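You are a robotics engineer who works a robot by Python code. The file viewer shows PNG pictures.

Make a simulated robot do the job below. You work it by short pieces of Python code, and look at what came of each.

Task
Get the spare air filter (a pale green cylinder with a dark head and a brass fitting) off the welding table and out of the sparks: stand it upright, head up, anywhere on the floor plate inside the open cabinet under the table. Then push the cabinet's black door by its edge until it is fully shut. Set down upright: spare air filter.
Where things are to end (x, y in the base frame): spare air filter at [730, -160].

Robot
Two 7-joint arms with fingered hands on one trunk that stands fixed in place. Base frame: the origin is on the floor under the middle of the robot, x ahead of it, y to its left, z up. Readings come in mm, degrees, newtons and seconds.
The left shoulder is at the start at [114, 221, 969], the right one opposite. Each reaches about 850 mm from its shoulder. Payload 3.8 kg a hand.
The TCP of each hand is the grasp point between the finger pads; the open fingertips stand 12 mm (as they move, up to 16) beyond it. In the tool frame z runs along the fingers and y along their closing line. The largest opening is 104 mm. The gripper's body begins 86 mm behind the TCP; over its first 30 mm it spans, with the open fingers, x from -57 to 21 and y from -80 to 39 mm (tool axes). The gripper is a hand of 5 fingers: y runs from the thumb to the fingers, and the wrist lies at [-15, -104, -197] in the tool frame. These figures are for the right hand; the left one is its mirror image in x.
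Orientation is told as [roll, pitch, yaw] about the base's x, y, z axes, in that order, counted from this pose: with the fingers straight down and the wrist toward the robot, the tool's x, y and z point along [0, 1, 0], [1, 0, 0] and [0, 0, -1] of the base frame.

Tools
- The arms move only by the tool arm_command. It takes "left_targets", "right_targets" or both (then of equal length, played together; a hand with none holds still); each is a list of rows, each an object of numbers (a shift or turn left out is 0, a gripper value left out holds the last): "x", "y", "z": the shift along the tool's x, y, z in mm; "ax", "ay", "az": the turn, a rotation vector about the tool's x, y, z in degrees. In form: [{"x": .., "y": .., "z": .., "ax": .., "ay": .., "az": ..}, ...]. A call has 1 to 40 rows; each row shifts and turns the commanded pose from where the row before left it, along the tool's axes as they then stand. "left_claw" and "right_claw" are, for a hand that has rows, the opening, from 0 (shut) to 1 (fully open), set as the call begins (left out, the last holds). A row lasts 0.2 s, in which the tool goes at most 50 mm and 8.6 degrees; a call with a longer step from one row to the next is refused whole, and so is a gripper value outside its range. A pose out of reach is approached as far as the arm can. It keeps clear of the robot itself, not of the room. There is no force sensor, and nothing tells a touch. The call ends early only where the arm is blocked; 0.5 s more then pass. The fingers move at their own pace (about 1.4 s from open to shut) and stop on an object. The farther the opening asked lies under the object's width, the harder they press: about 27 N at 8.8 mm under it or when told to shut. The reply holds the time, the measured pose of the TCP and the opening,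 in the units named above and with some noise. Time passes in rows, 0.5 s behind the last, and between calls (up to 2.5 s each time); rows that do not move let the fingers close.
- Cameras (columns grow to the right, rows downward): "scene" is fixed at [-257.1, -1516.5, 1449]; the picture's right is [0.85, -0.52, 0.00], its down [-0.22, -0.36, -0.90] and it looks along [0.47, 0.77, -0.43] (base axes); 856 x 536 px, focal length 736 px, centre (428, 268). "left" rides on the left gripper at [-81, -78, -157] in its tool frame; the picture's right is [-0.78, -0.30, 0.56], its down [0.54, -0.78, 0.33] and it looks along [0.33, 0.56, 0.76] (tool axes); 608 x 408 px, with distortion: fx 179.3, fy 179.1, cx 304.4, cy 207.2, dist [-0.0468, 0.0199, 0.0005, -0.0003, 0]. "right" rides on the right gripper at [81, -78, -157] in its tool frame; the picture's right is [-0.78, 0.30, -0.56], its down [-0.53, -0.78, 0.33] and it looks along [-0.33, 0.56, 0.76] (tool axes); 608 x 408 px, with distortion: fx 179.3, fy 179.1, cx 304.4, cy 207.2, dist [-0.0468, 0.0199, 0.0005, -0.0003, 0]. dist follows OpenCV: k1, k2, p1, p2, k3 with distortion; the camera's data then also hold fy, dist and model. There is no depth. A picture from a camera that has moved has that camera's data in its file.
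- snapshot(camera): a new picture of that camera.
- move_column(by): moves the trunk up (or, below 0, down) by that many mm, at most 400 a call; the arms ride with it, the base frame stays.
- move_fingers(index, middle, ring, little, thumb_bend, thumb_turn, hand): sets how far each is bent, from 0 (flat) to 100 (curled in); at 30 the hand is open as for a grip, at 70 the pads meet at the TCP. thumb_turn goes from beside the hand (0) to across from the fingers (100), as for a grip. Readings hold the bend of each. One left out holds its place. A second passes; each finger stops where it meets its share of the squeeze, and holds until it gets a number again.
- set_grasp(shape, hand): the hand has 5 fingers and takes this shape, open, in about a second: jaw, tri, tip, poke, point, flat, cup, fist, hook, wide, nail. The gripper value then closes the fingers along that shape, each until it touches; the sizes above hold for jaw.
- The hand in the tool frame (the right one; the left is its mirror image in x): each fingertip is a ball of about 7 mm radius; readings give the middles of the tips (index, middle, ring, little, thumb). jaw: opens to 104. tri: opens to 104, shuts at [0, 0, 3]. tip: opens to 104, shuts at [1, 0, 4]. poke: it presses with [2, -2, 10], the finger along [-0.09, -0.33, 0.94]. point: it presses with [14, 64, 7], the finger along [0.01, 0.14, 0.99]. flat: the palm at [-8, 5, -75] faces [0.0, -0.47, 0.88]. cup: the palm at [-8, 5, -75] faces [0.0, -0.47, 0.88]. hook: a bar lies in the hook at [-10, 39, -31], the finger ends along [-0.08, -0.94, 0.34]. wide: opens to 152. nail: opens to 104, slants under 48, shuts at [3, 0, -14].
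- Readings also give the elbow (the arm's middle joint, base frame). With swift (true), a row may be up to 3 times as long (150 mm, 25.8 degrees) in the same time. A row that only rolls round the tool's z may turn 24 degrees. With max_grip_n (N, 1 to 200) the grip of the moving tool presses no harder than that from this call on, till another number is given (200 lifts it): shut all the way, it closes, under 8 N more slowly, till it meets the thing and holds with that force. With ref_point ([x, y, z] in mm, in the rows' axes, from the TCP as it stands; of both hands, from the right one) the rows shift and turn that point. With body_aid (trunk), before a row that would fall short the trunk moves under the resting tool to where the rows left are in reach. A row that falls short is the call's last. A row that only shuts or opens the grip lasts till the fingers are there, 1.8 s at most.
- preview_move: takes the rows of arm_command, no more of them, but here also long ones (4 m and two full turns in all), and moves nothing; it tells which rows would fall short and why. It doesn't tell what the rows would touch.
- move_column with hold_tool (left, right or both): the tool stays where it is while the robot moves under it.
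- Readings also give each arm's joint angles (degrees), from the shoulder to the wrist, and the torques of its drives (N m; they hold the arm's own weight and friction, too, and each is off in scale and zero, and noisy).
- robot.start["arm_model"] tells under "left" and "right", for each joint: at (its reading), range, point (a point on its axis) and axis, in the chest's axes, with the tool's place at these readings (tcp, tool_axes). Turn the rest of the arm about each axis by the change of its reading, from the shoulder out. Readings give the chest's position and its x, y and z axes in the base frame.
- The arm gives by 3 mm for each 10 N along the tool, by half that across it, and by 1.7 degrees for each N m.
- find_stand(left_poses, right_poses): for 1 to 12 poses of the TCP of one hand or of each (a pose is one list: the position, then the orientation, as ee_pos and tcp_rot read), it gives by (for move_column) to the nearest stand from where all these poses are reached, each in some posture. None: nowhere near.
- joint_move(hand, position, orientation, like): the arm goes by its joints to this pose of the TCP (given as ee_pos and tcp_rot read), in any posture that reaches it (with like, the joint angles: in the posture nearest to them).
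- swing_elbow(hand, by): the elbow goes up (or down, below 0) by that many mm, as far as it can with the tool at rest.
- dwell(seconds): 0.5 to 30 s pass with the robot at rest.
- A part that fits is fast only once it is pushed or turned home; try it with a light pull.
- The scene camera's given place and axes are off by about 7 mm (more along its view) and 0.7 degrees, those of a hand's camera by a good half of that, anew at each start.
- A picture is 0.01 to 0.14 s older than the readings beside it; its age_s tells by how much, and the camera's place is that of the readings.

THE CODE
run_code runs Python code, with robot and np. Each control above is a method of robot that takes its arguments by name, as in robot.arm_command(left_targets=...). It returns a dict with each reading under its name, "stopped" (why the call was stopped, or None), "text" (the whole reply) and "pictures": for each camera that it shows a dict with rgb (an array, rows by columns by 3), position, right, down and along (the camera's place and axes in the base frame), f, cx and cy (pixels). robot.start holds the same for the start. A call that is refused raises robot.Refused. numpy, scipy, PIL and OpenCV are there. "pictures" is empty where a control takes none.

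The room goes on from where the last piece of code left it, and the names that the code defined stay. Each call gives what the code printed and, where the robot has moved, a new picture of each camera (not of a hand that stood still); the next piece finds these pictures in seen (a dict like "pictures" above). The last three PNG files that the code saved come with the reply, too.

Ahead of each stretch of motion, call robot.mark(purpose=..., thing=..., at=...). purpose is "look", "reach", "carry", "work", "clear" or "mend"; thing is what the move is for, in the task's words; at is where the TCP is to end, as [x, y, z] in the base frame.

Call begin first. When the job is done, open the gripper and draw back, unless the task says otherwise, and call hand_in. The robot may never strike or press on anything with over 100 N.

Request:
begin()

```text
The code runs in /workdir/runs/start0.
time_s: 0.0
left_ee_pos: [506.2, -5.8, 1115.7]
left_tcp_rot: [0.0, 0.1, 0.1]
left_grip_width: 103.6
left_shape: jaw
left_bend: [30.0, 30.0, 30.0, 30.0, 30.0, 97.0]
left_fingertips: [[-6.0, 57.6, 3.5], [10.9, 58.8, 4.0], [28.4, 60.9, 0.2], [43.4, 56.7, -17.6], [0.1, -59.2, 1.7]]
left_joint angles: [139.4, 14.8, -61.3, 85.4, 78.0, -115.2, 65.7]
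left_joint torques: [11.95, 1.41, 6.31, -2.2, -0.74, 0.37, 0.04]
left_elbow: [362.2, 270.4, 1119.4]
right_ee_pos: [342.0, -360.0, 1134.0]
right_tcp_rot: [0.0, -0.1, 0.1]
right_grip_width: 103.7
right_shape: jaw
right_bend: [30.0, 30.0, 30.0, 30.0, 30.0, 97.0]
right_fingertips: [[6.1, 58.0, 2.7], [-11.2, 59.2, 3.4], [-27.2, 58.6, 0.1], [-42.6, 56.8, -18.9], [0.2, -59.1, 1.7]]
right_joint angles: [35.7, 102.0, 53.8, 108.1, 111.6, -114.3, 30.6]
right_joint torques: [4.39, 9.2, 2.76, -2.96, -0.33, 0.77, 0.15]
right_elbow: [111.6, -501.1, 1055.6]
trunk travel left (down, up): [-75.0, 381.0]
chest position: [77.0, -1.4, 983.4]
chest axes: [[0.9295, 0.0004, -0.3689], [-0.0004, 1.0, 0.0001], [0.3689, 0.0001, 0.9295]]
at 0 s; pictures: scene, right, left
```

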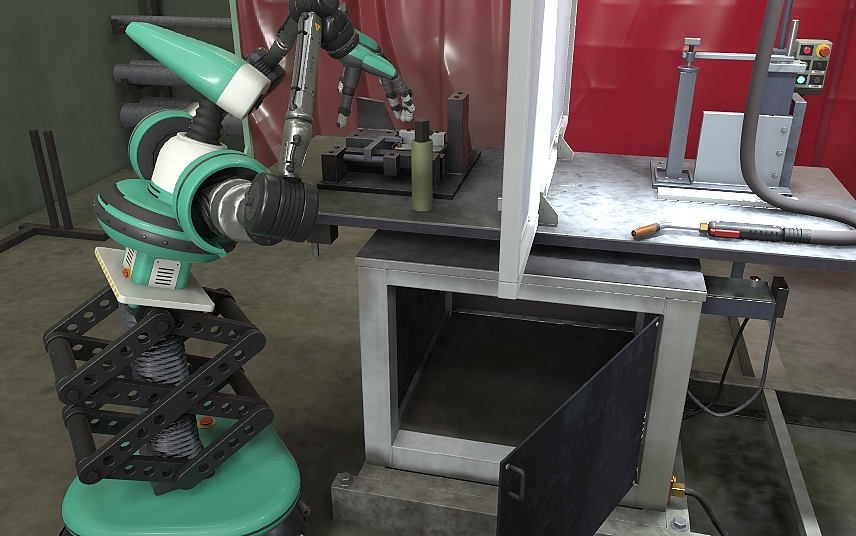

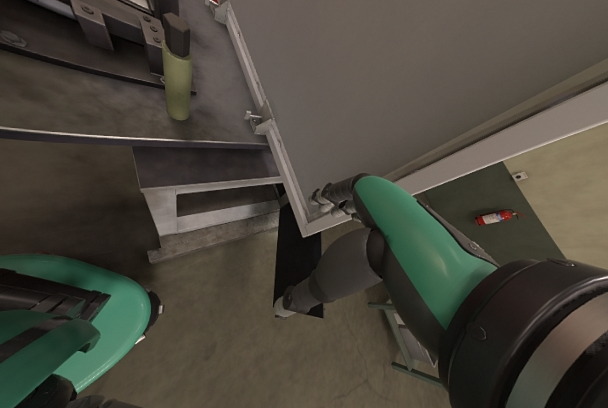

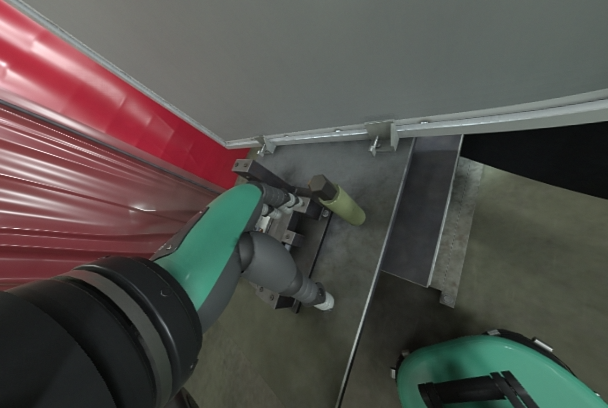

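```python
import numpy as np, cv2, json
from PIL import Image
S=robot.start
print(S.keys())
for k,v in S.items():
    if k not in('pictures','text'): print(k,v)
for c,p in S['pictures'].items():
    print(c,{k:(v if k!='rgb' else v.shape) for k,v in p.items()})
    Image.fromarray(p['rgb']).resize((p['rgb'].shape[1]*2,p['rgb'].shape[0]*2),Image.LANCZOS).save(f'{c}0.png')
```

```text
dict_keys(['stopped', 'text', 'time_s', 'left_ee_pos', 'left_tcp_rot', 'left_grip_width', 'left_shape', 'left_bend', 'left_fingertips', 'left_joint angles', 'left_joint torques', 'left_elbow', 'right_ee_pos', 'right_tcp_rot', 'right_grip_width', 'right_shape', 'right_bend', 'right_fingertips', 'right_joint angles', 'right_joint torques', 'right_elbow', 'trunk travel left (down, up)', 'chest position', 'chest axes', 'pictures', 'arm_model'])
stopped None
time_s 0.0
left_ee_pos [506.2, -5.8, 1115.7]
left_tcp_rot [0.0, 0.1, 0.1]
left_grip_width 103.6
left_shape jaw
left_bend [30.0, 30.0, 30.0, 30.0, 30.0, 97.0]
left_fingertips [[-6.0, 57.6, 3.5], [10.9, 58.8, 4.0], [28.4, 60.9, 0.2], [43.4, 56.7, -17.6], [0.1, -59.2, 1.7]]
left_joint angles [139.4, 14.8, -61.3, 85.4, 78.0, -115.2, 65.7]
left_joint torques [11.95, 1.41, 6.31, -2.2, -0.74, 0.37, 0.04]
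left_elbow [362.2, 270.4, 1119.4]
right_ee_pos [342.0, -360.0, 1134.0]
right_tcp_rot [0.0, -0.1, 0.1]
right_grip_width 103.7
right_shape jaw
right_bend [30.0, 30.0, 30.0, 30.0, 30.0, 97.0]
right_fingertips [[6.1, 58.0, 2.7], [-11.2, 59.2, 3.4], [-27.2, 58.6, 0.1], [-42.6, 56.8, -18.9], [0.2, -59.1, 1.7]]
right_joint angles [35.7, 102.0, 53.8, 108.1, 111.6, -114.3, 30.6]
right_joint torques [4.39, 9.2, 2.76, -2.96, -0.33, 0.77, 0.15]
right_elbow [111.6, -501.1, 1055.6]
trunk travel left (down, up) [-75.0, 381.0]
chest position [77.0, -1.4, 983.4]
chest axes [[0.9295, 0.0004, -0.3689], [-0.0004, 1.0, 0.0001], [0.3689, 0.0001, 0.9295]]
arm_model {'left': {'at': [139.42, 14.79, -61.28, 85.38, 77.98, -115.17, 65.68], 'range': [[-66.0, 170.0], [-23.0, 147.0], [-147.0, 147.0], [2.0, 144.0], [-164.0, 164.0], [-115.0, 115.0], [-172.0, 172.0]], 'point': [[39.6, 152.2, 0.1], [39.6, 221.2, 0.1], [94.7, 243.6, 64.5], [216.7, 270.7, 228.9], [218.1, 193.7, 306.1], [180.6, 9.8, 426.6], [227.6, 9.8, 397.9]], 'axis': [[0.0, -1.0, 0.0001], [-0.7597, 0.0001, 0.6503], [-0.6287, -0.2553, -0.7345], [0.746, -0.4647, -0.477], [0.1682, 0.8245, -0.5402], [-0.4749, -0.4125, -0.7774], [-0.8533, -0.0001, 0.5214]], 'slides': [False, False, False, False, False, False, False], 'tcp': [350.3, -5.2, 281.6], 'tool_axes': [[-0.0005, 1.0, -0.0006], [0.9299, 0.0007, 0.3677], [0.3678, -0.0003, -0.9299]]}, 'right': {'at': [35.65, 101.98, 53.77, 108.14, 111.65, -114.3, 30.56], 'range': [[-66.0, 170.0], [-23.0, 147.0], [-147.0, 147.0], [2.0, 144.0], [-164.0, 164.0], [-115.0, 115.0], [-172.0, 172.0]], 'point': [[39.6, -152.0, 0.2], [39.6, -221.0, 0.2], [29.0, -306.7, 15.0], [4.8, -501.7, 78.6], [7.6, -479.0, 185.2], [20.2, -375.6, 382.4], [67.2, -375.6, 353.8]], 'axis': [[0.0, -1.0, 0.0001], [-0.8124, 0.0, -0.5832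], [-0.1211, -0.9782, 0.1687], [-0.9924, 0.1227, -0.0007], [0.0567, 0.4637, 0.8842], [0.265, -0.8608, 0.4344], [0.854, 0.0003, -0.5203]], 'slides': [False, False, False, False, False, False, False], 'tcp': [190.1, -360.5, 237.6], 'tool_axes': [[-0.0006, 1.0, -0.0003], [0.9295, 0.0007, 0.3689], [0.3689, -0.0001, -0.9295]]}}
scene {'position': array([ -257.1, -1516.5,  1449. ]), 'right': array([ 0.8538, -0.5205,  0.    ]), 'down': array([-0.2215, -0.3634, -0.9049]), 'along': array([ 0.471 ,  0.7727, -0.4256]), 'f': 736.3, 'cx': 428.0, 'cy': 268.0, 'age_s': 0.031, 'rgb': (536, 856, 3)}
right {'position': array([ 264.7, -278.6, 1291.2]), 'right': array([ 0.2965, -0.7761,  0.5566]), 'down': array([-0.7765, -0.5353, -0.3327]), 'along': array([ 0.5561, -0.3335, -0.7612]), 'f': 179.3, 'cx': 304.4, 'cy': 207.2, 'fy': 179.1, 'dist': array([-0.0468,  0.0199,  0.0005, -0.0003,  0.    ]), 'model': 'radial', 'age_s': 0.034, 'rgb': (408, 608, 3)}
left {'position': array([ 430.8,  -88. , 1273.1]), 'right': array([-0.2961, -0.7774, -0.555 ]), 'down': array([-0.7785,  0.533 , -0.3313]), 'along': array([ 0.5534,  0.334 , -0.763 ]), 'f': 179.3, 'cx': 304.4, 'cy': 207.2, 'fy': 179.1, 'dist': array([-0.0468,  0.0199,  0.0005, -0.0003,  0.    ]), 'model': 'radial', 'age_s': 0.026, 'rgb': (408, 608, 3)}
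at 0 s; pictures: scene0.png, right0.png, left0.png
```

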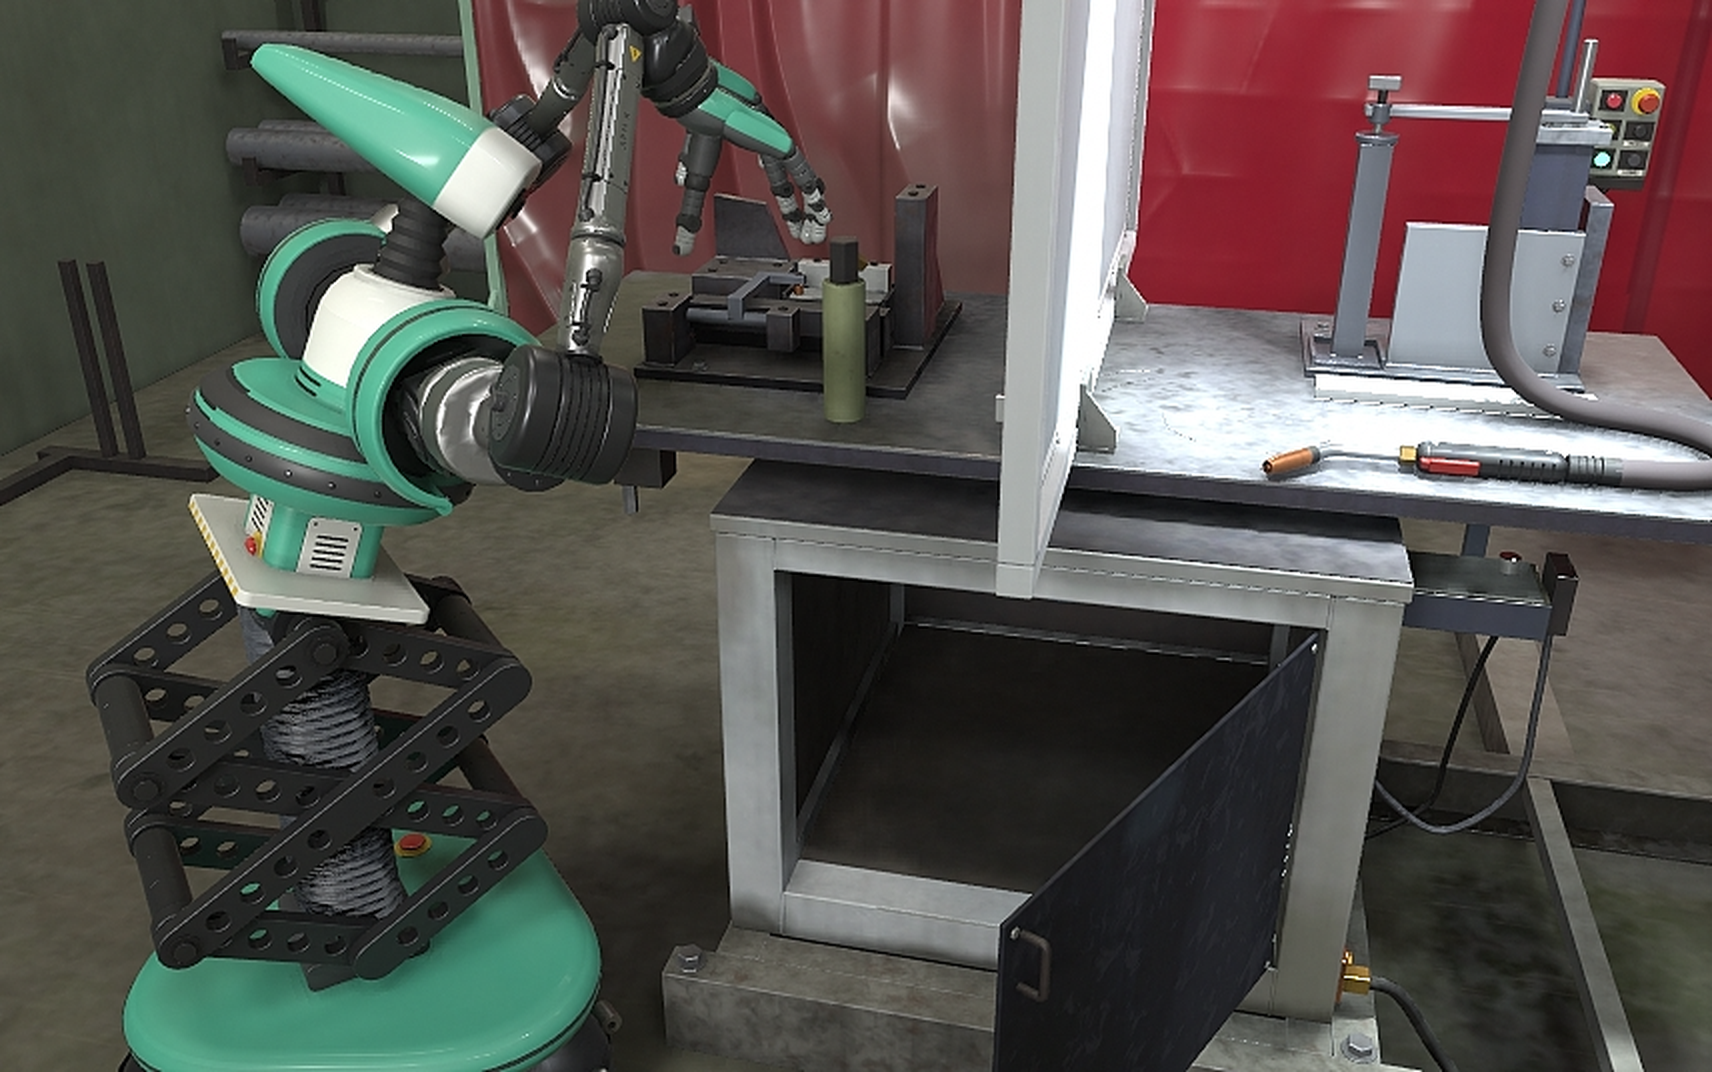

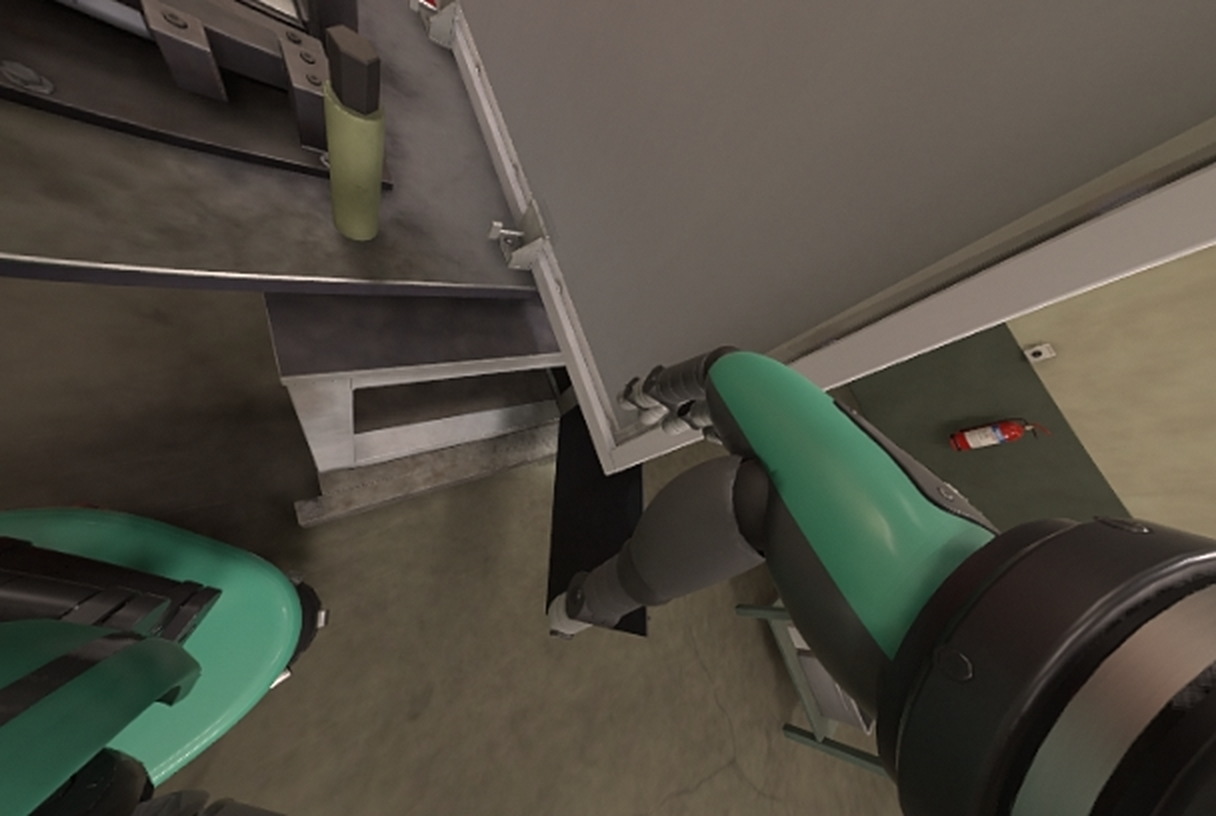

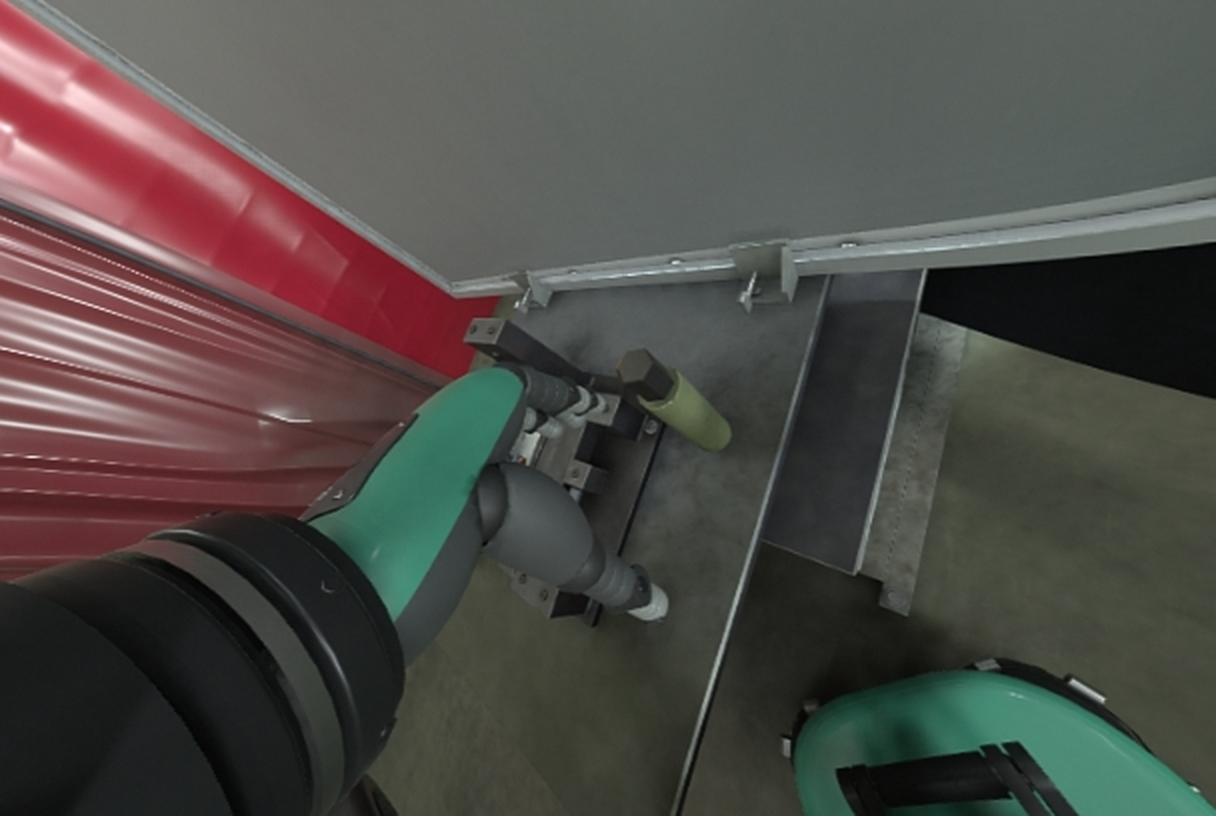

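```python
P0=S['pictures']
def ray(p,u,v):
    if 'dist' in p:
        K=np.array([[p['f'],0,p['cx']],[0,p['fy'],p['cy']],[0,0,1]])
        x,y=cv2.undistortPointsIter(np.array([[[u,v]]],float),K,np.array(p['dist']),None,None,(cv2.TERM_CRITERIA_COUNT|cv2.TERM_CRITERIA_EPS,100,1e-9))[0,0]
    else:
        x,y=(u-p['cx'])/p['f'],(v-p['cy'])/p['f']
    d=x*np.array(p['right'])+y*np.array(p['down'])+np.array(p['along'])
    return np.array(p['position'],float),d/np.linalg.norm(d)
def proj(p,X):
    X=np.atleast_2d(np.array(X,float))-p['position']
    c=np.stack([X@p['right'],X@p['down'],X@p['along']],1)
    x,y=c[:,0]/c[:,2],c[:,1]/c[:,2]
    if 'dist' in p:
        k1,k2,p1,p2,k3=p['dist']; r2=x*x+y*y; g=1+k1*r2+k2*r2*r2+k3*r2**3
        x,y=x*g+2*p1*x*y+p2*(r2+2*x*x), y*g+p1*(r2+2*y*y)+2*p2*x*y
        return np.stack([p['f']*x+p['cx'],p['fy']*y+p['cy']],1)
    return np.stack([p['f']*x+p['cx'],p['f']*y+p['cy']],1)
def tri(*obs):
    A=np.zeros((3,3));b=np.zeros(3);R=[]
    for p,u,v in obs:
        o,d=ray(p,u,v);M=np.eye(3)-np.outer(d,d);A+=M;b+=M@o;R.append((o,d))
    X=np.linalg.solve(A,b)
    return X.round(1),[round(float(np.linalg.norm(np.cross(X-o,d))),1) for o,d in R]
def onz(p,u,v,z):
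    o,d=ray(p,u,v);return (o+d*(z-o[2])/d[2]).round(1)
def onplane(p,u,v,X0,n):
    o,d=ray(p,u,v);n=np.array(n,float);return (o+d*((np.array(X0)-o)@n)/(d@n)).round(1)
def crop(p,x0,y0,x1,y1,s,name,gamma=1.0,grid=20,marks=None):
    im=p['rgb'][y0:y1,x0:x1].astype(float)/255
    im=(im**gamma*255).astype(np.uint8)
    im=cv2.resize(im,None,fx=s,fy=s,interpolation=cv2.INTER_CUBIC)
    if grid:
        for x in range((x0//grid+1)*grid,x1,grid):
            X=int((x-x0+.5)*s);cv2.line(im,(X,0),(X,8),(255,255,0),1);cv2.putText(im,str(x),(X-12,20),0,.4,(255,255,0),1)
        for y in range((y0//grid+1)*grid,y1,grid):
            Y=int((y-y0+.5)*s);cv2.line(im,(0,Y),(8,Y),(255,255,0),1);cv2.putText(im,str(y),(10,Y+4),0,.4,(255,255,0),1)
        for x in range((x0//grid+1)*grid,x1,grid):
            for y in range((y0//grid+1)*grid,y1,grid):
                cv2.circle(im,(int((x-x0+.5)*s),int((y-y0+.5)*s)),1,(255,255,0),-1)
    if marks is not None:
        for u,v in marks:
            cv2.circle(im,(int((u-x0+.5)*s),int((v-y0+.5)*s)),2,(255,0,255),-1)
    Image.fromarray(im).save(name)
crop(P0['scene'],370,100,490,230,8,'a.png',.8,10)
crop(P0['right'],130,0,250,140,8,'b.png',.8,10)
crop(P0['left'],280,140,400,250,8,'c.png',.8,10)
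```

```text
at 0 s; pictures: a.png, b.png, c.png
```

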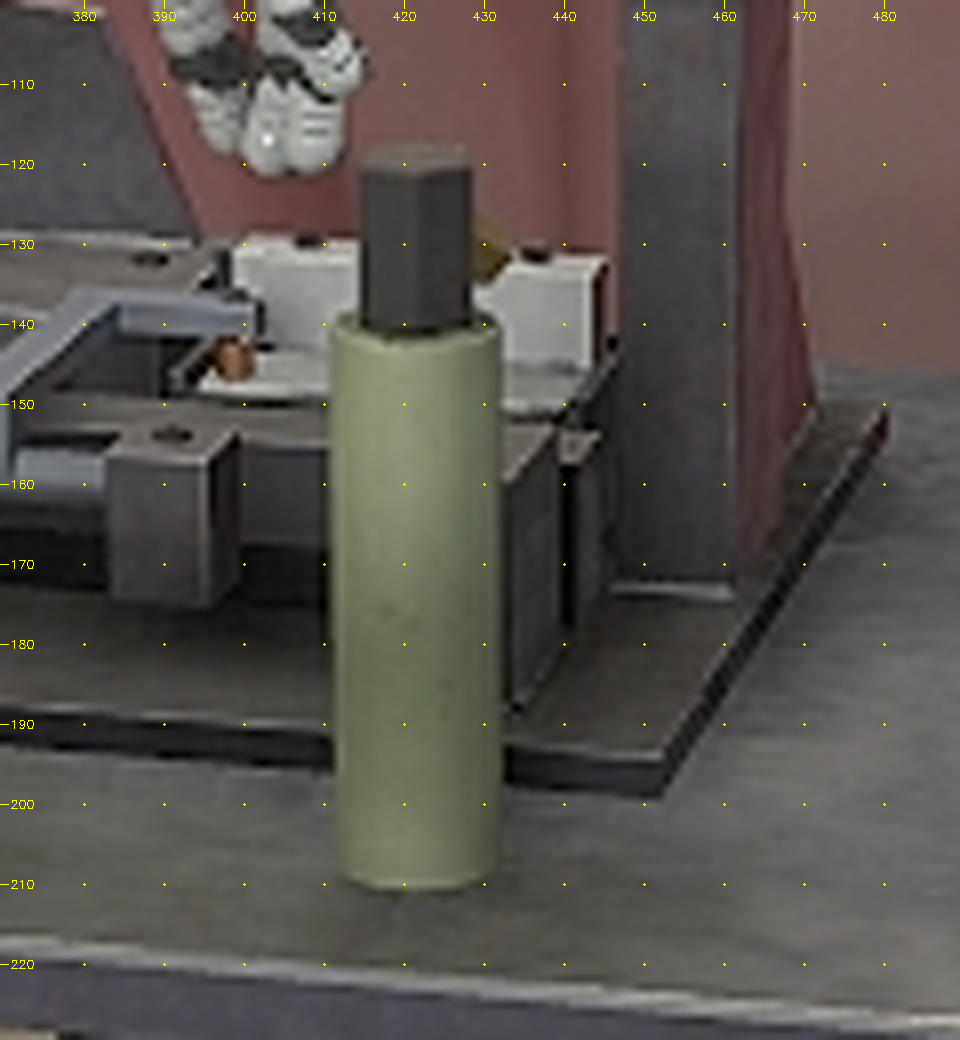

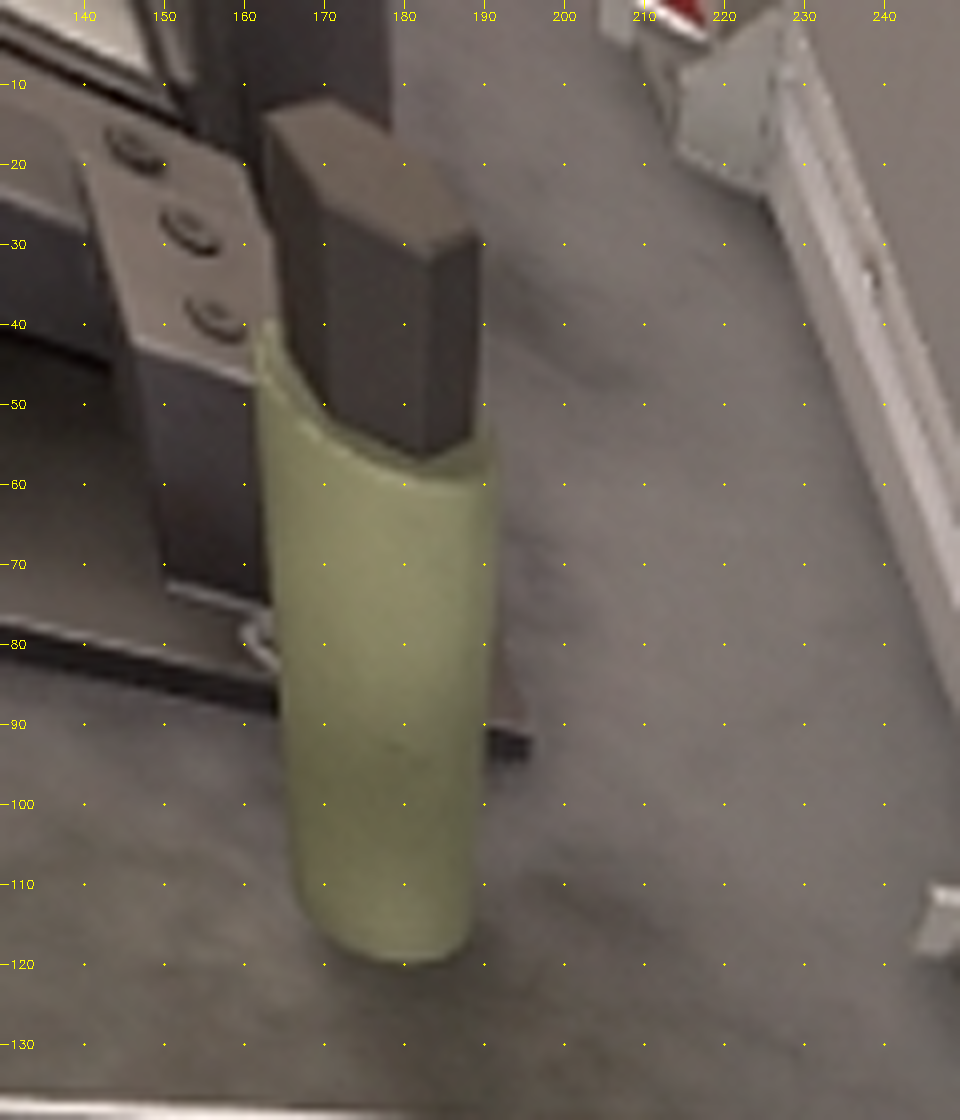

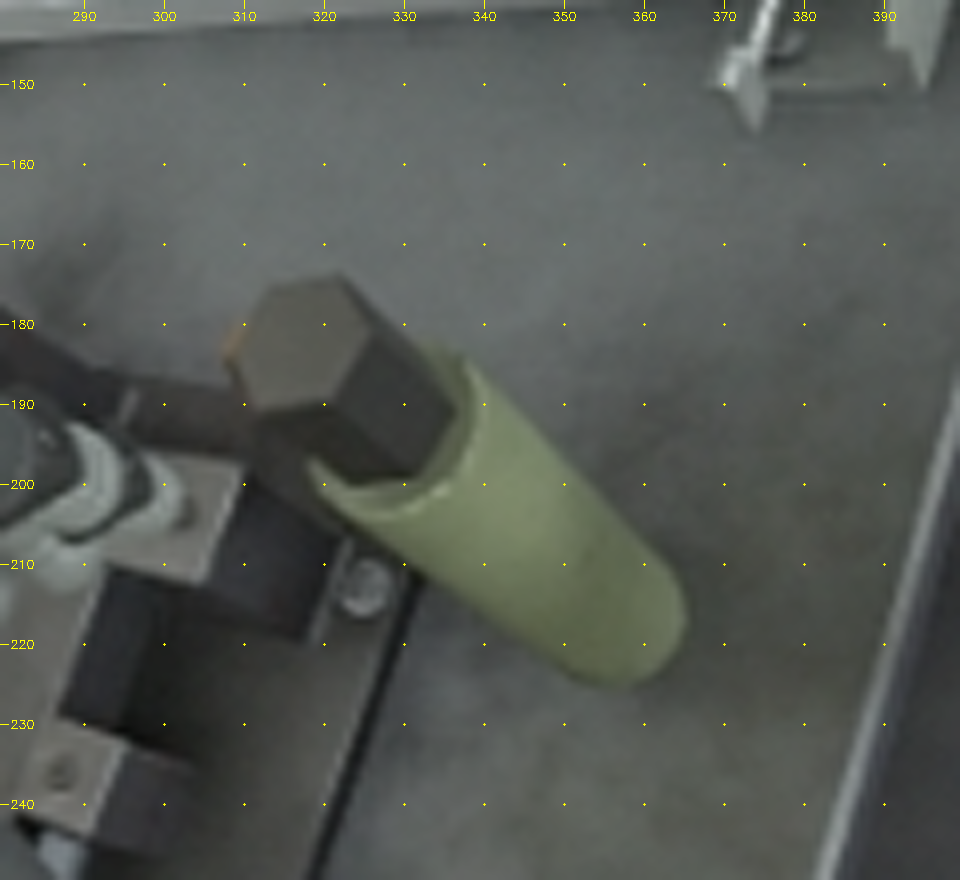

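```python
s,r,l=P0['scene'],P0['right'],P0['left']
print('top',tri((s,421.3,119.3),(r,176,22),(l,317.3,182)))
print('top rl',tri((r,176,22),(l,317.3,182)))
print('shoulder',tri((s,421.3,139.5),(r,176.5,47),(l,328,193)))
print('bottom',tri((s,421.7,207),(r,177.5,110),(l,356,216)))
crop(s,320,210,720,536,3,'a.png',.6,20)
crop(r,110,90,360,330,5,'b.png',.6,20)
crop(l,340,90,608,330,5,'c.png',.6,20)
```

```text
top (array([ 639.1,  -20.2, 1025. ]), [4.1, 2.7, 2.3])
top rl (array([ 635.8,  -22.8, 1030.9]), [0.5, 0.5])
shoulder (array([641.8, -17. , 975.7]), [5.5, 5.2, 1.7])
bottom (array([644.7, -17.4, 801.2]), [7.1, 5.5, 3.1])
at 0 s; pictures: a.png, b.png, c.png
```

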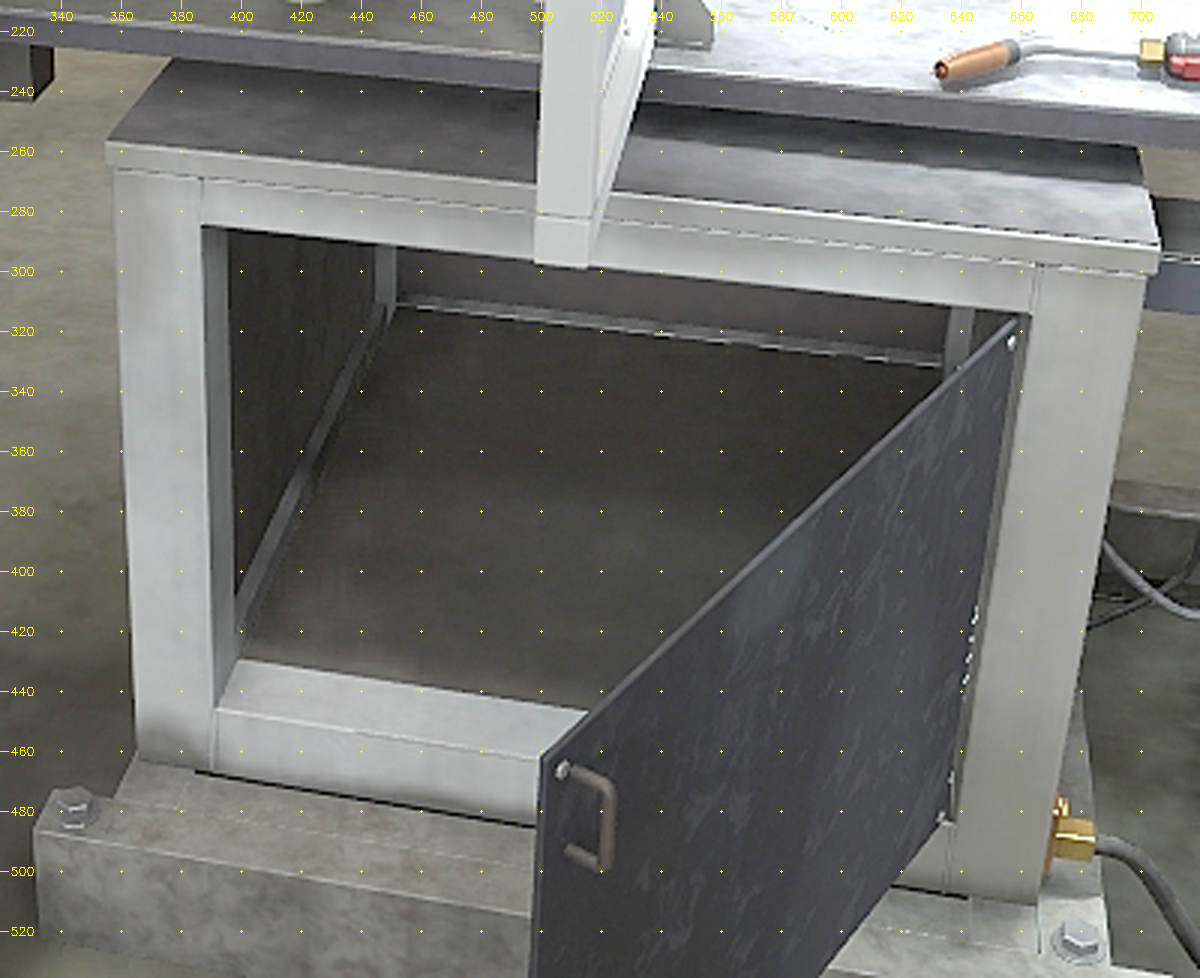

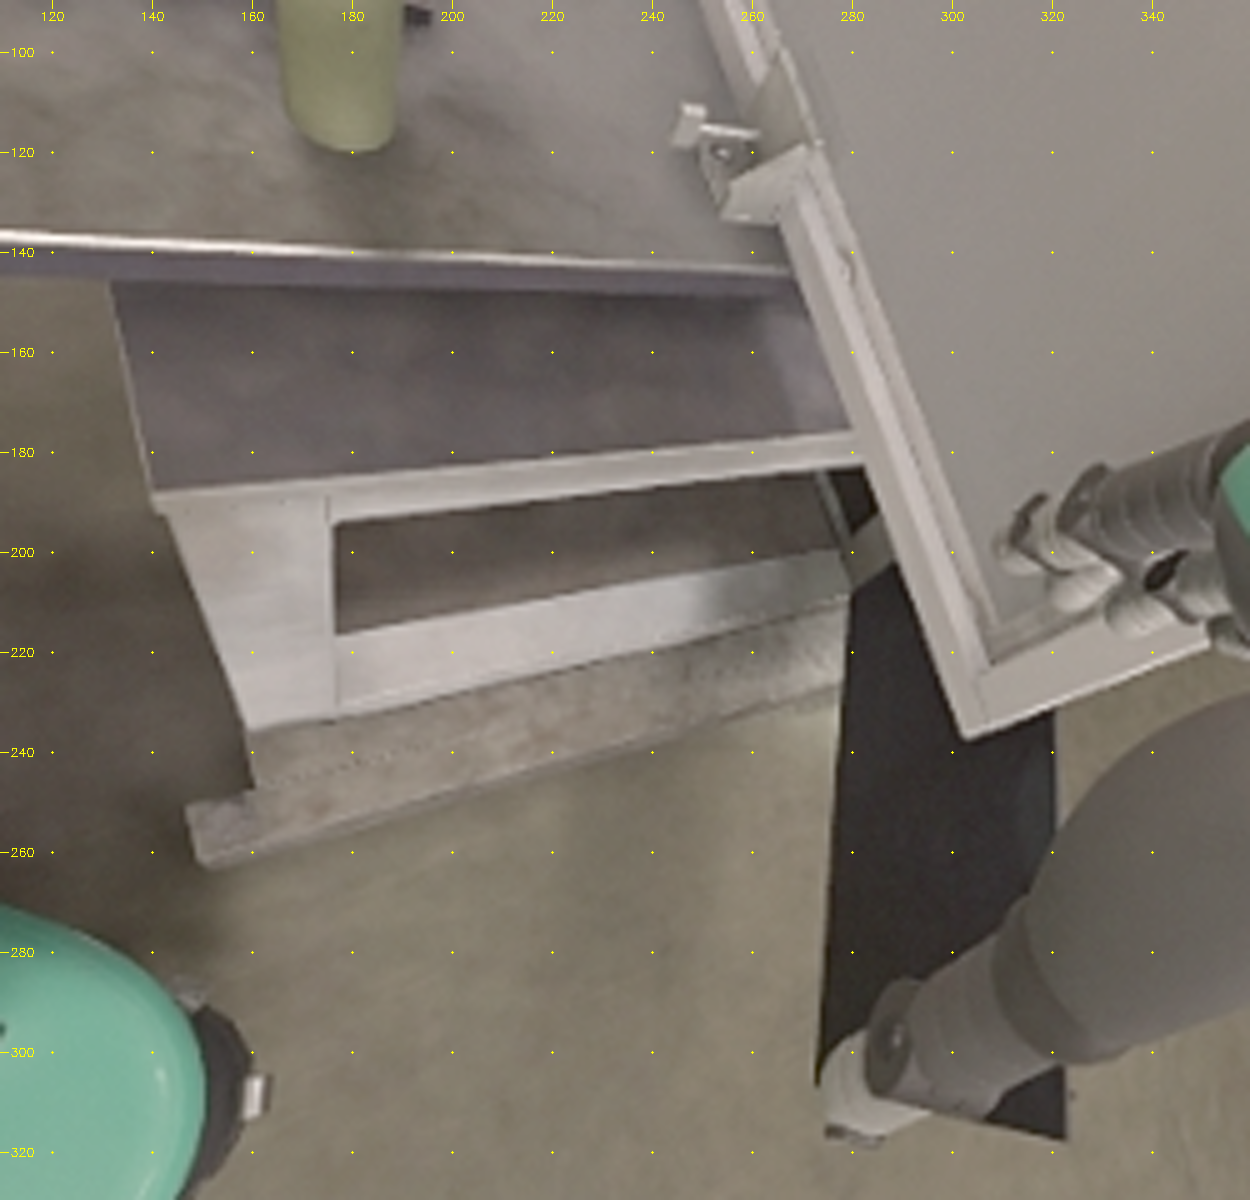

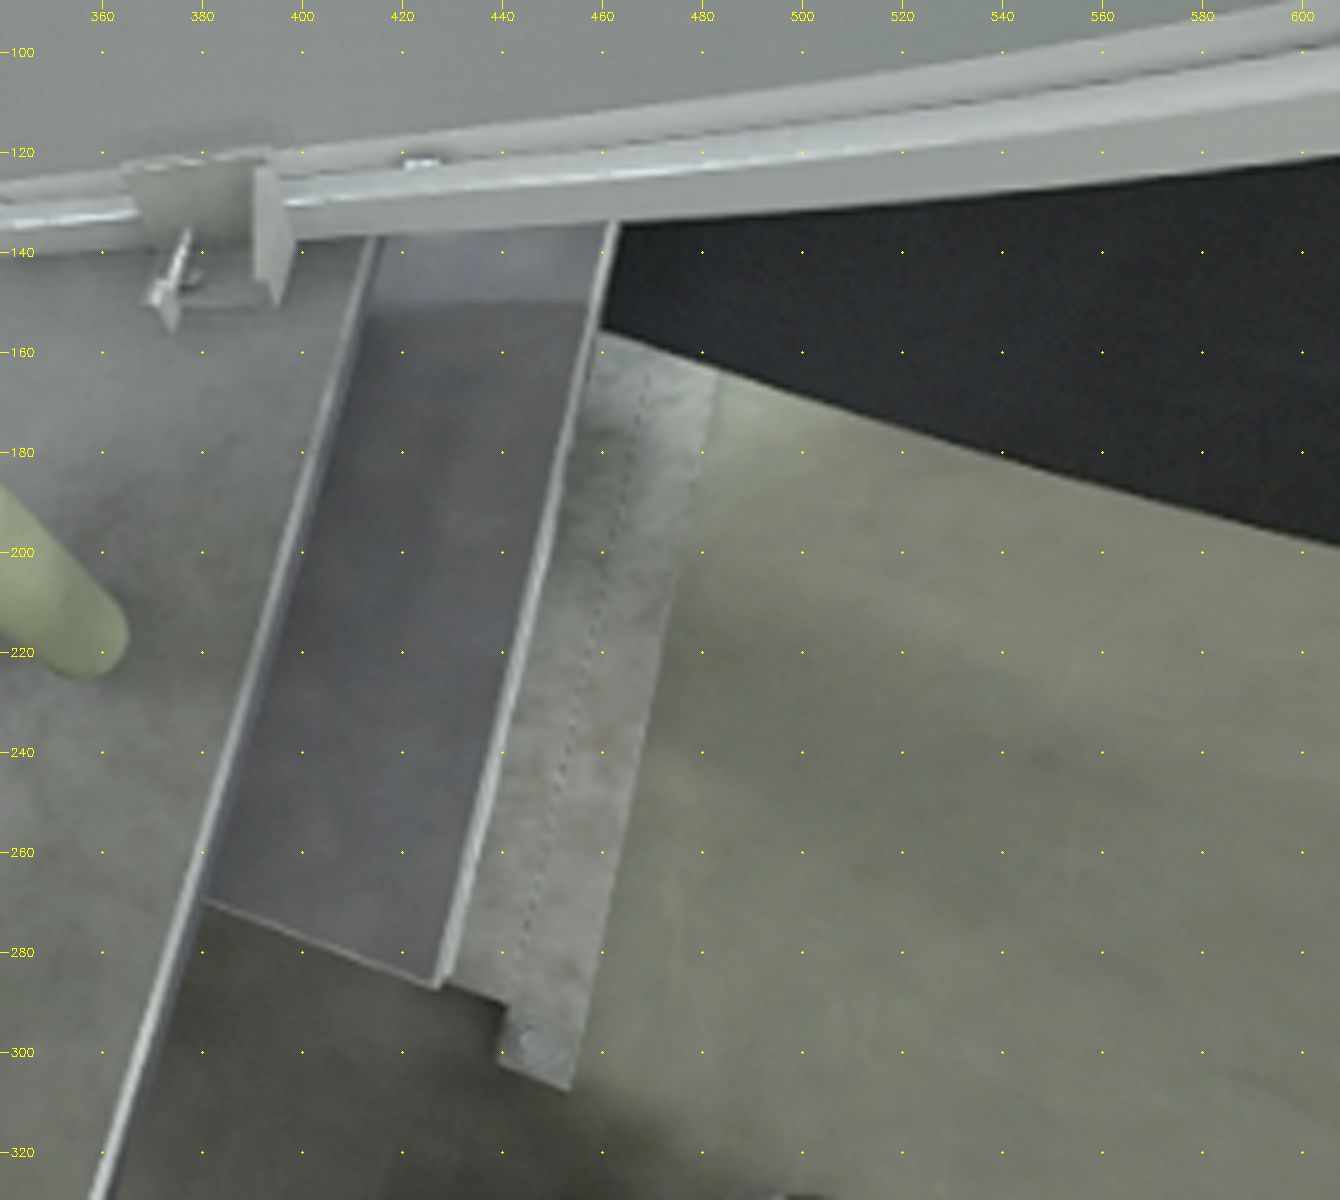

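```python
print('A cab top FL',tri((s,355.3,257),(r,140,188.5),(l,426,286.5)))
print('B open TL',tri((s,387,284.7),(r,176,194)))
print('C sill bottom L',tri((s,390.5,466),(r,176.5,233)))
print('D post bottom',tri((s,365.5,462),(r,159,235.5)))
print('E plinth',tri((s,331,485),(r,151,263),(l,453.5,307)))
print('F door top free',tri((s,500,462),(r,323,317.5)))
print('G screen corner',tri((s,497.5,297.5),(r,303,237.5)))
print('H door bottom hinge',tri((s,634,483),(r,279.5,208)))
print('jig corner',tri((s,452,194),(r,195.5,91.5)))
for z in (805,):
  print('table edge s',[onz(s,u,v,z) for u,v in[(370,217),(490,227),(600,237),(700,246)]])
  print('table edge r',[onz(r,u,v,z) for u,v in[(110,137),(200,141),(266,143.5)]])
  print('table edge l',[onz(l,u,v,z) for u,v in[(414,137),(380,258),(359,328)]])
```

```text
A cab top FL (array([426.1, -72.9, 730.5]), [4.0, 1.9, 2.8])
B open TL (array([ 478.4, -128.7,  668.8]), [3.3, 3.3])
C sill bottom L (array([ 476.6, -130.4,  125.9]), [5.9, 5.9])
D post bottom (array([430.3, -70.8, 116.4]), [4.9, 4.9])
E plinth (array([ 307.9, -115.7,  122.6]), [5.9, 10.8, 9.0])
F door top free (array([ 329. , -784.6,  672.8]), [5.4, 5.4])
G screen corner (array([ 508.8, -523.3,  804.2]), [5.7, 5.7])
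H door bottom hinge (array([ 920.9, -571.9,  199.8]), [7.3, 7.3])
jig corner (array([738.7,  -6.6, 812.8]), [3.0, 3.0])
table edge s [array([486.6, -27.9, 805. ]), array([ 695.9, -230.8,  805. ]), array([ 872.6, -409. ,  805. ]), array([1024.3, -561.1,  805. ])]
table edge r [array([475. ,  12.4, 805. ]), array([ 603.4, -113.3,  805. ]), array([ 756.3, -262.1,  805. ])]
table edge l [array([ 756.8, -262.8,  805. ]), array([518. , -21.6, 805. ]), array([401. ,  96.7, 805. ])]
at 0 s; pictures: none, as the robot has not moved
```

```python
crop(s,350,390,470,490,9,'a.png',.5,10)
crop(s,480,430,560,536,10,'b.png',.5,10)
crop(s,620,280,720,380,10,'c.png',.5,10)
```

```text
at 0 s; pictures: a.png, b.png, c.png
```

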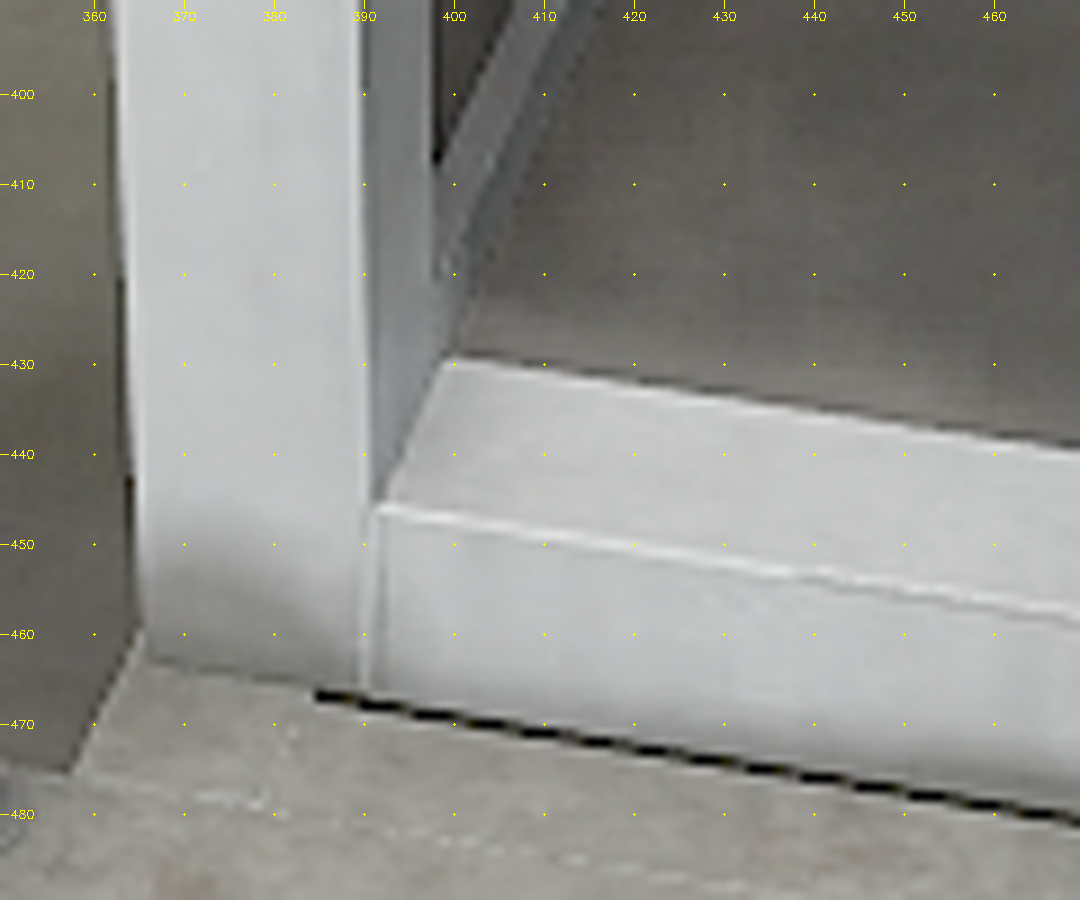

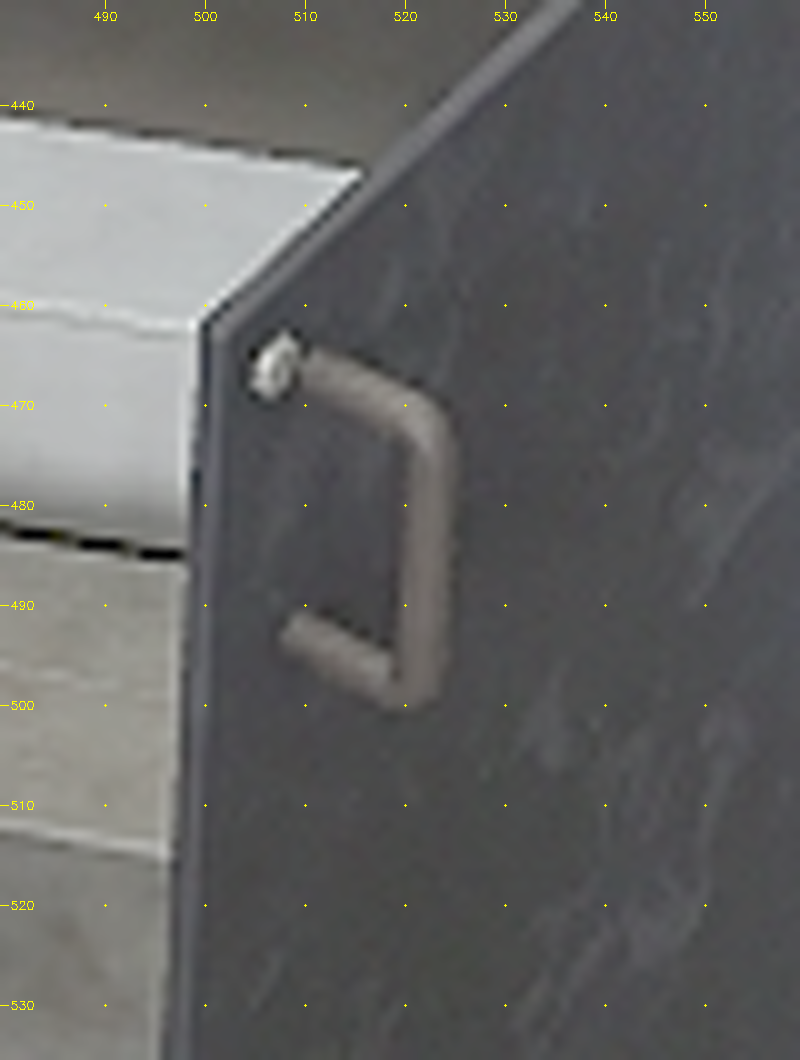

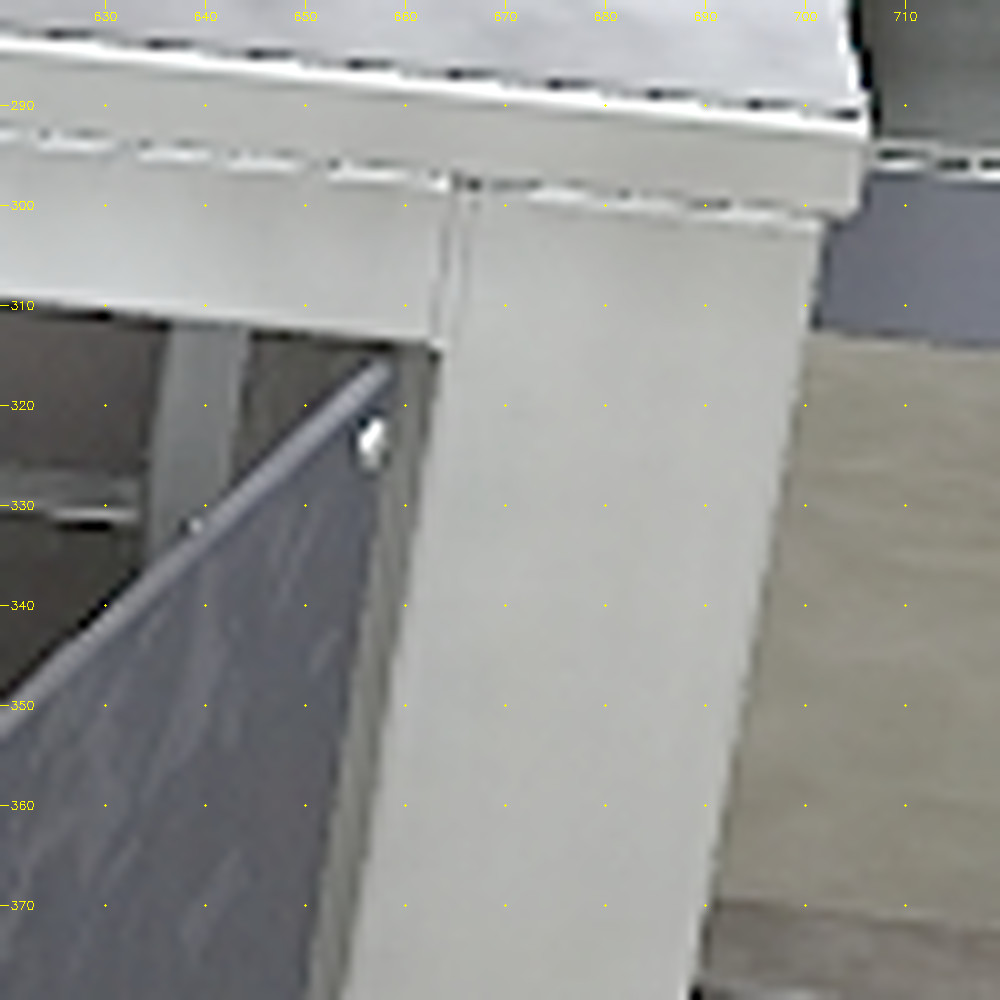

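```python
from scipy.spatial.transform import Rotation as Rot
R0=np.array([[0,1,0],[1,0,0],[0,0,-1]],float).T
def Rof(rpy): return Rot.from_euler('xyz',rpy,degrees=True).as_matrix()@R0
def rpyof(R): return Rot.from_matrix(R@R0.T).as_euler('xyz',degrees=True)
def tips(rd,h):
    return np.array(rd[h+'_ee_pos'])+np.array(rd[h+'_fingertips'])@Rof(rd[h+'_tcp_rot']).T
m=proj(s,np.vstack([tips(S,'right'),tips(S,'left')]));print(m.round(1))
crop(s,320,60,430,140,10,'a.png',.8,10,m)
m=proj(r,tips(S,'right'));print(m.round(1))
crop(r,260,170,380,330,7,'b.png',.8,10,m)
crop(s,370,270,480,350,10,'c.png',.45,10)
```

```text
[[403.8 114.1]
 [409.1 116.4]
 [413.3 116.4]
 [416.8 107.6]
 [347.1 122.7]
 [392.2  83.7]
 [389.1  82.6]
 [386.3  79.6]
 [381.4  71. ]
 [344.9  87.7]]
[[312.1 197.8]
 [322.4 204.8]
 [333.  210.9]
 [352.1 213.8]
 [282.  299.3]]
at 0 s; pictures: a.png, b.png, c.png
```

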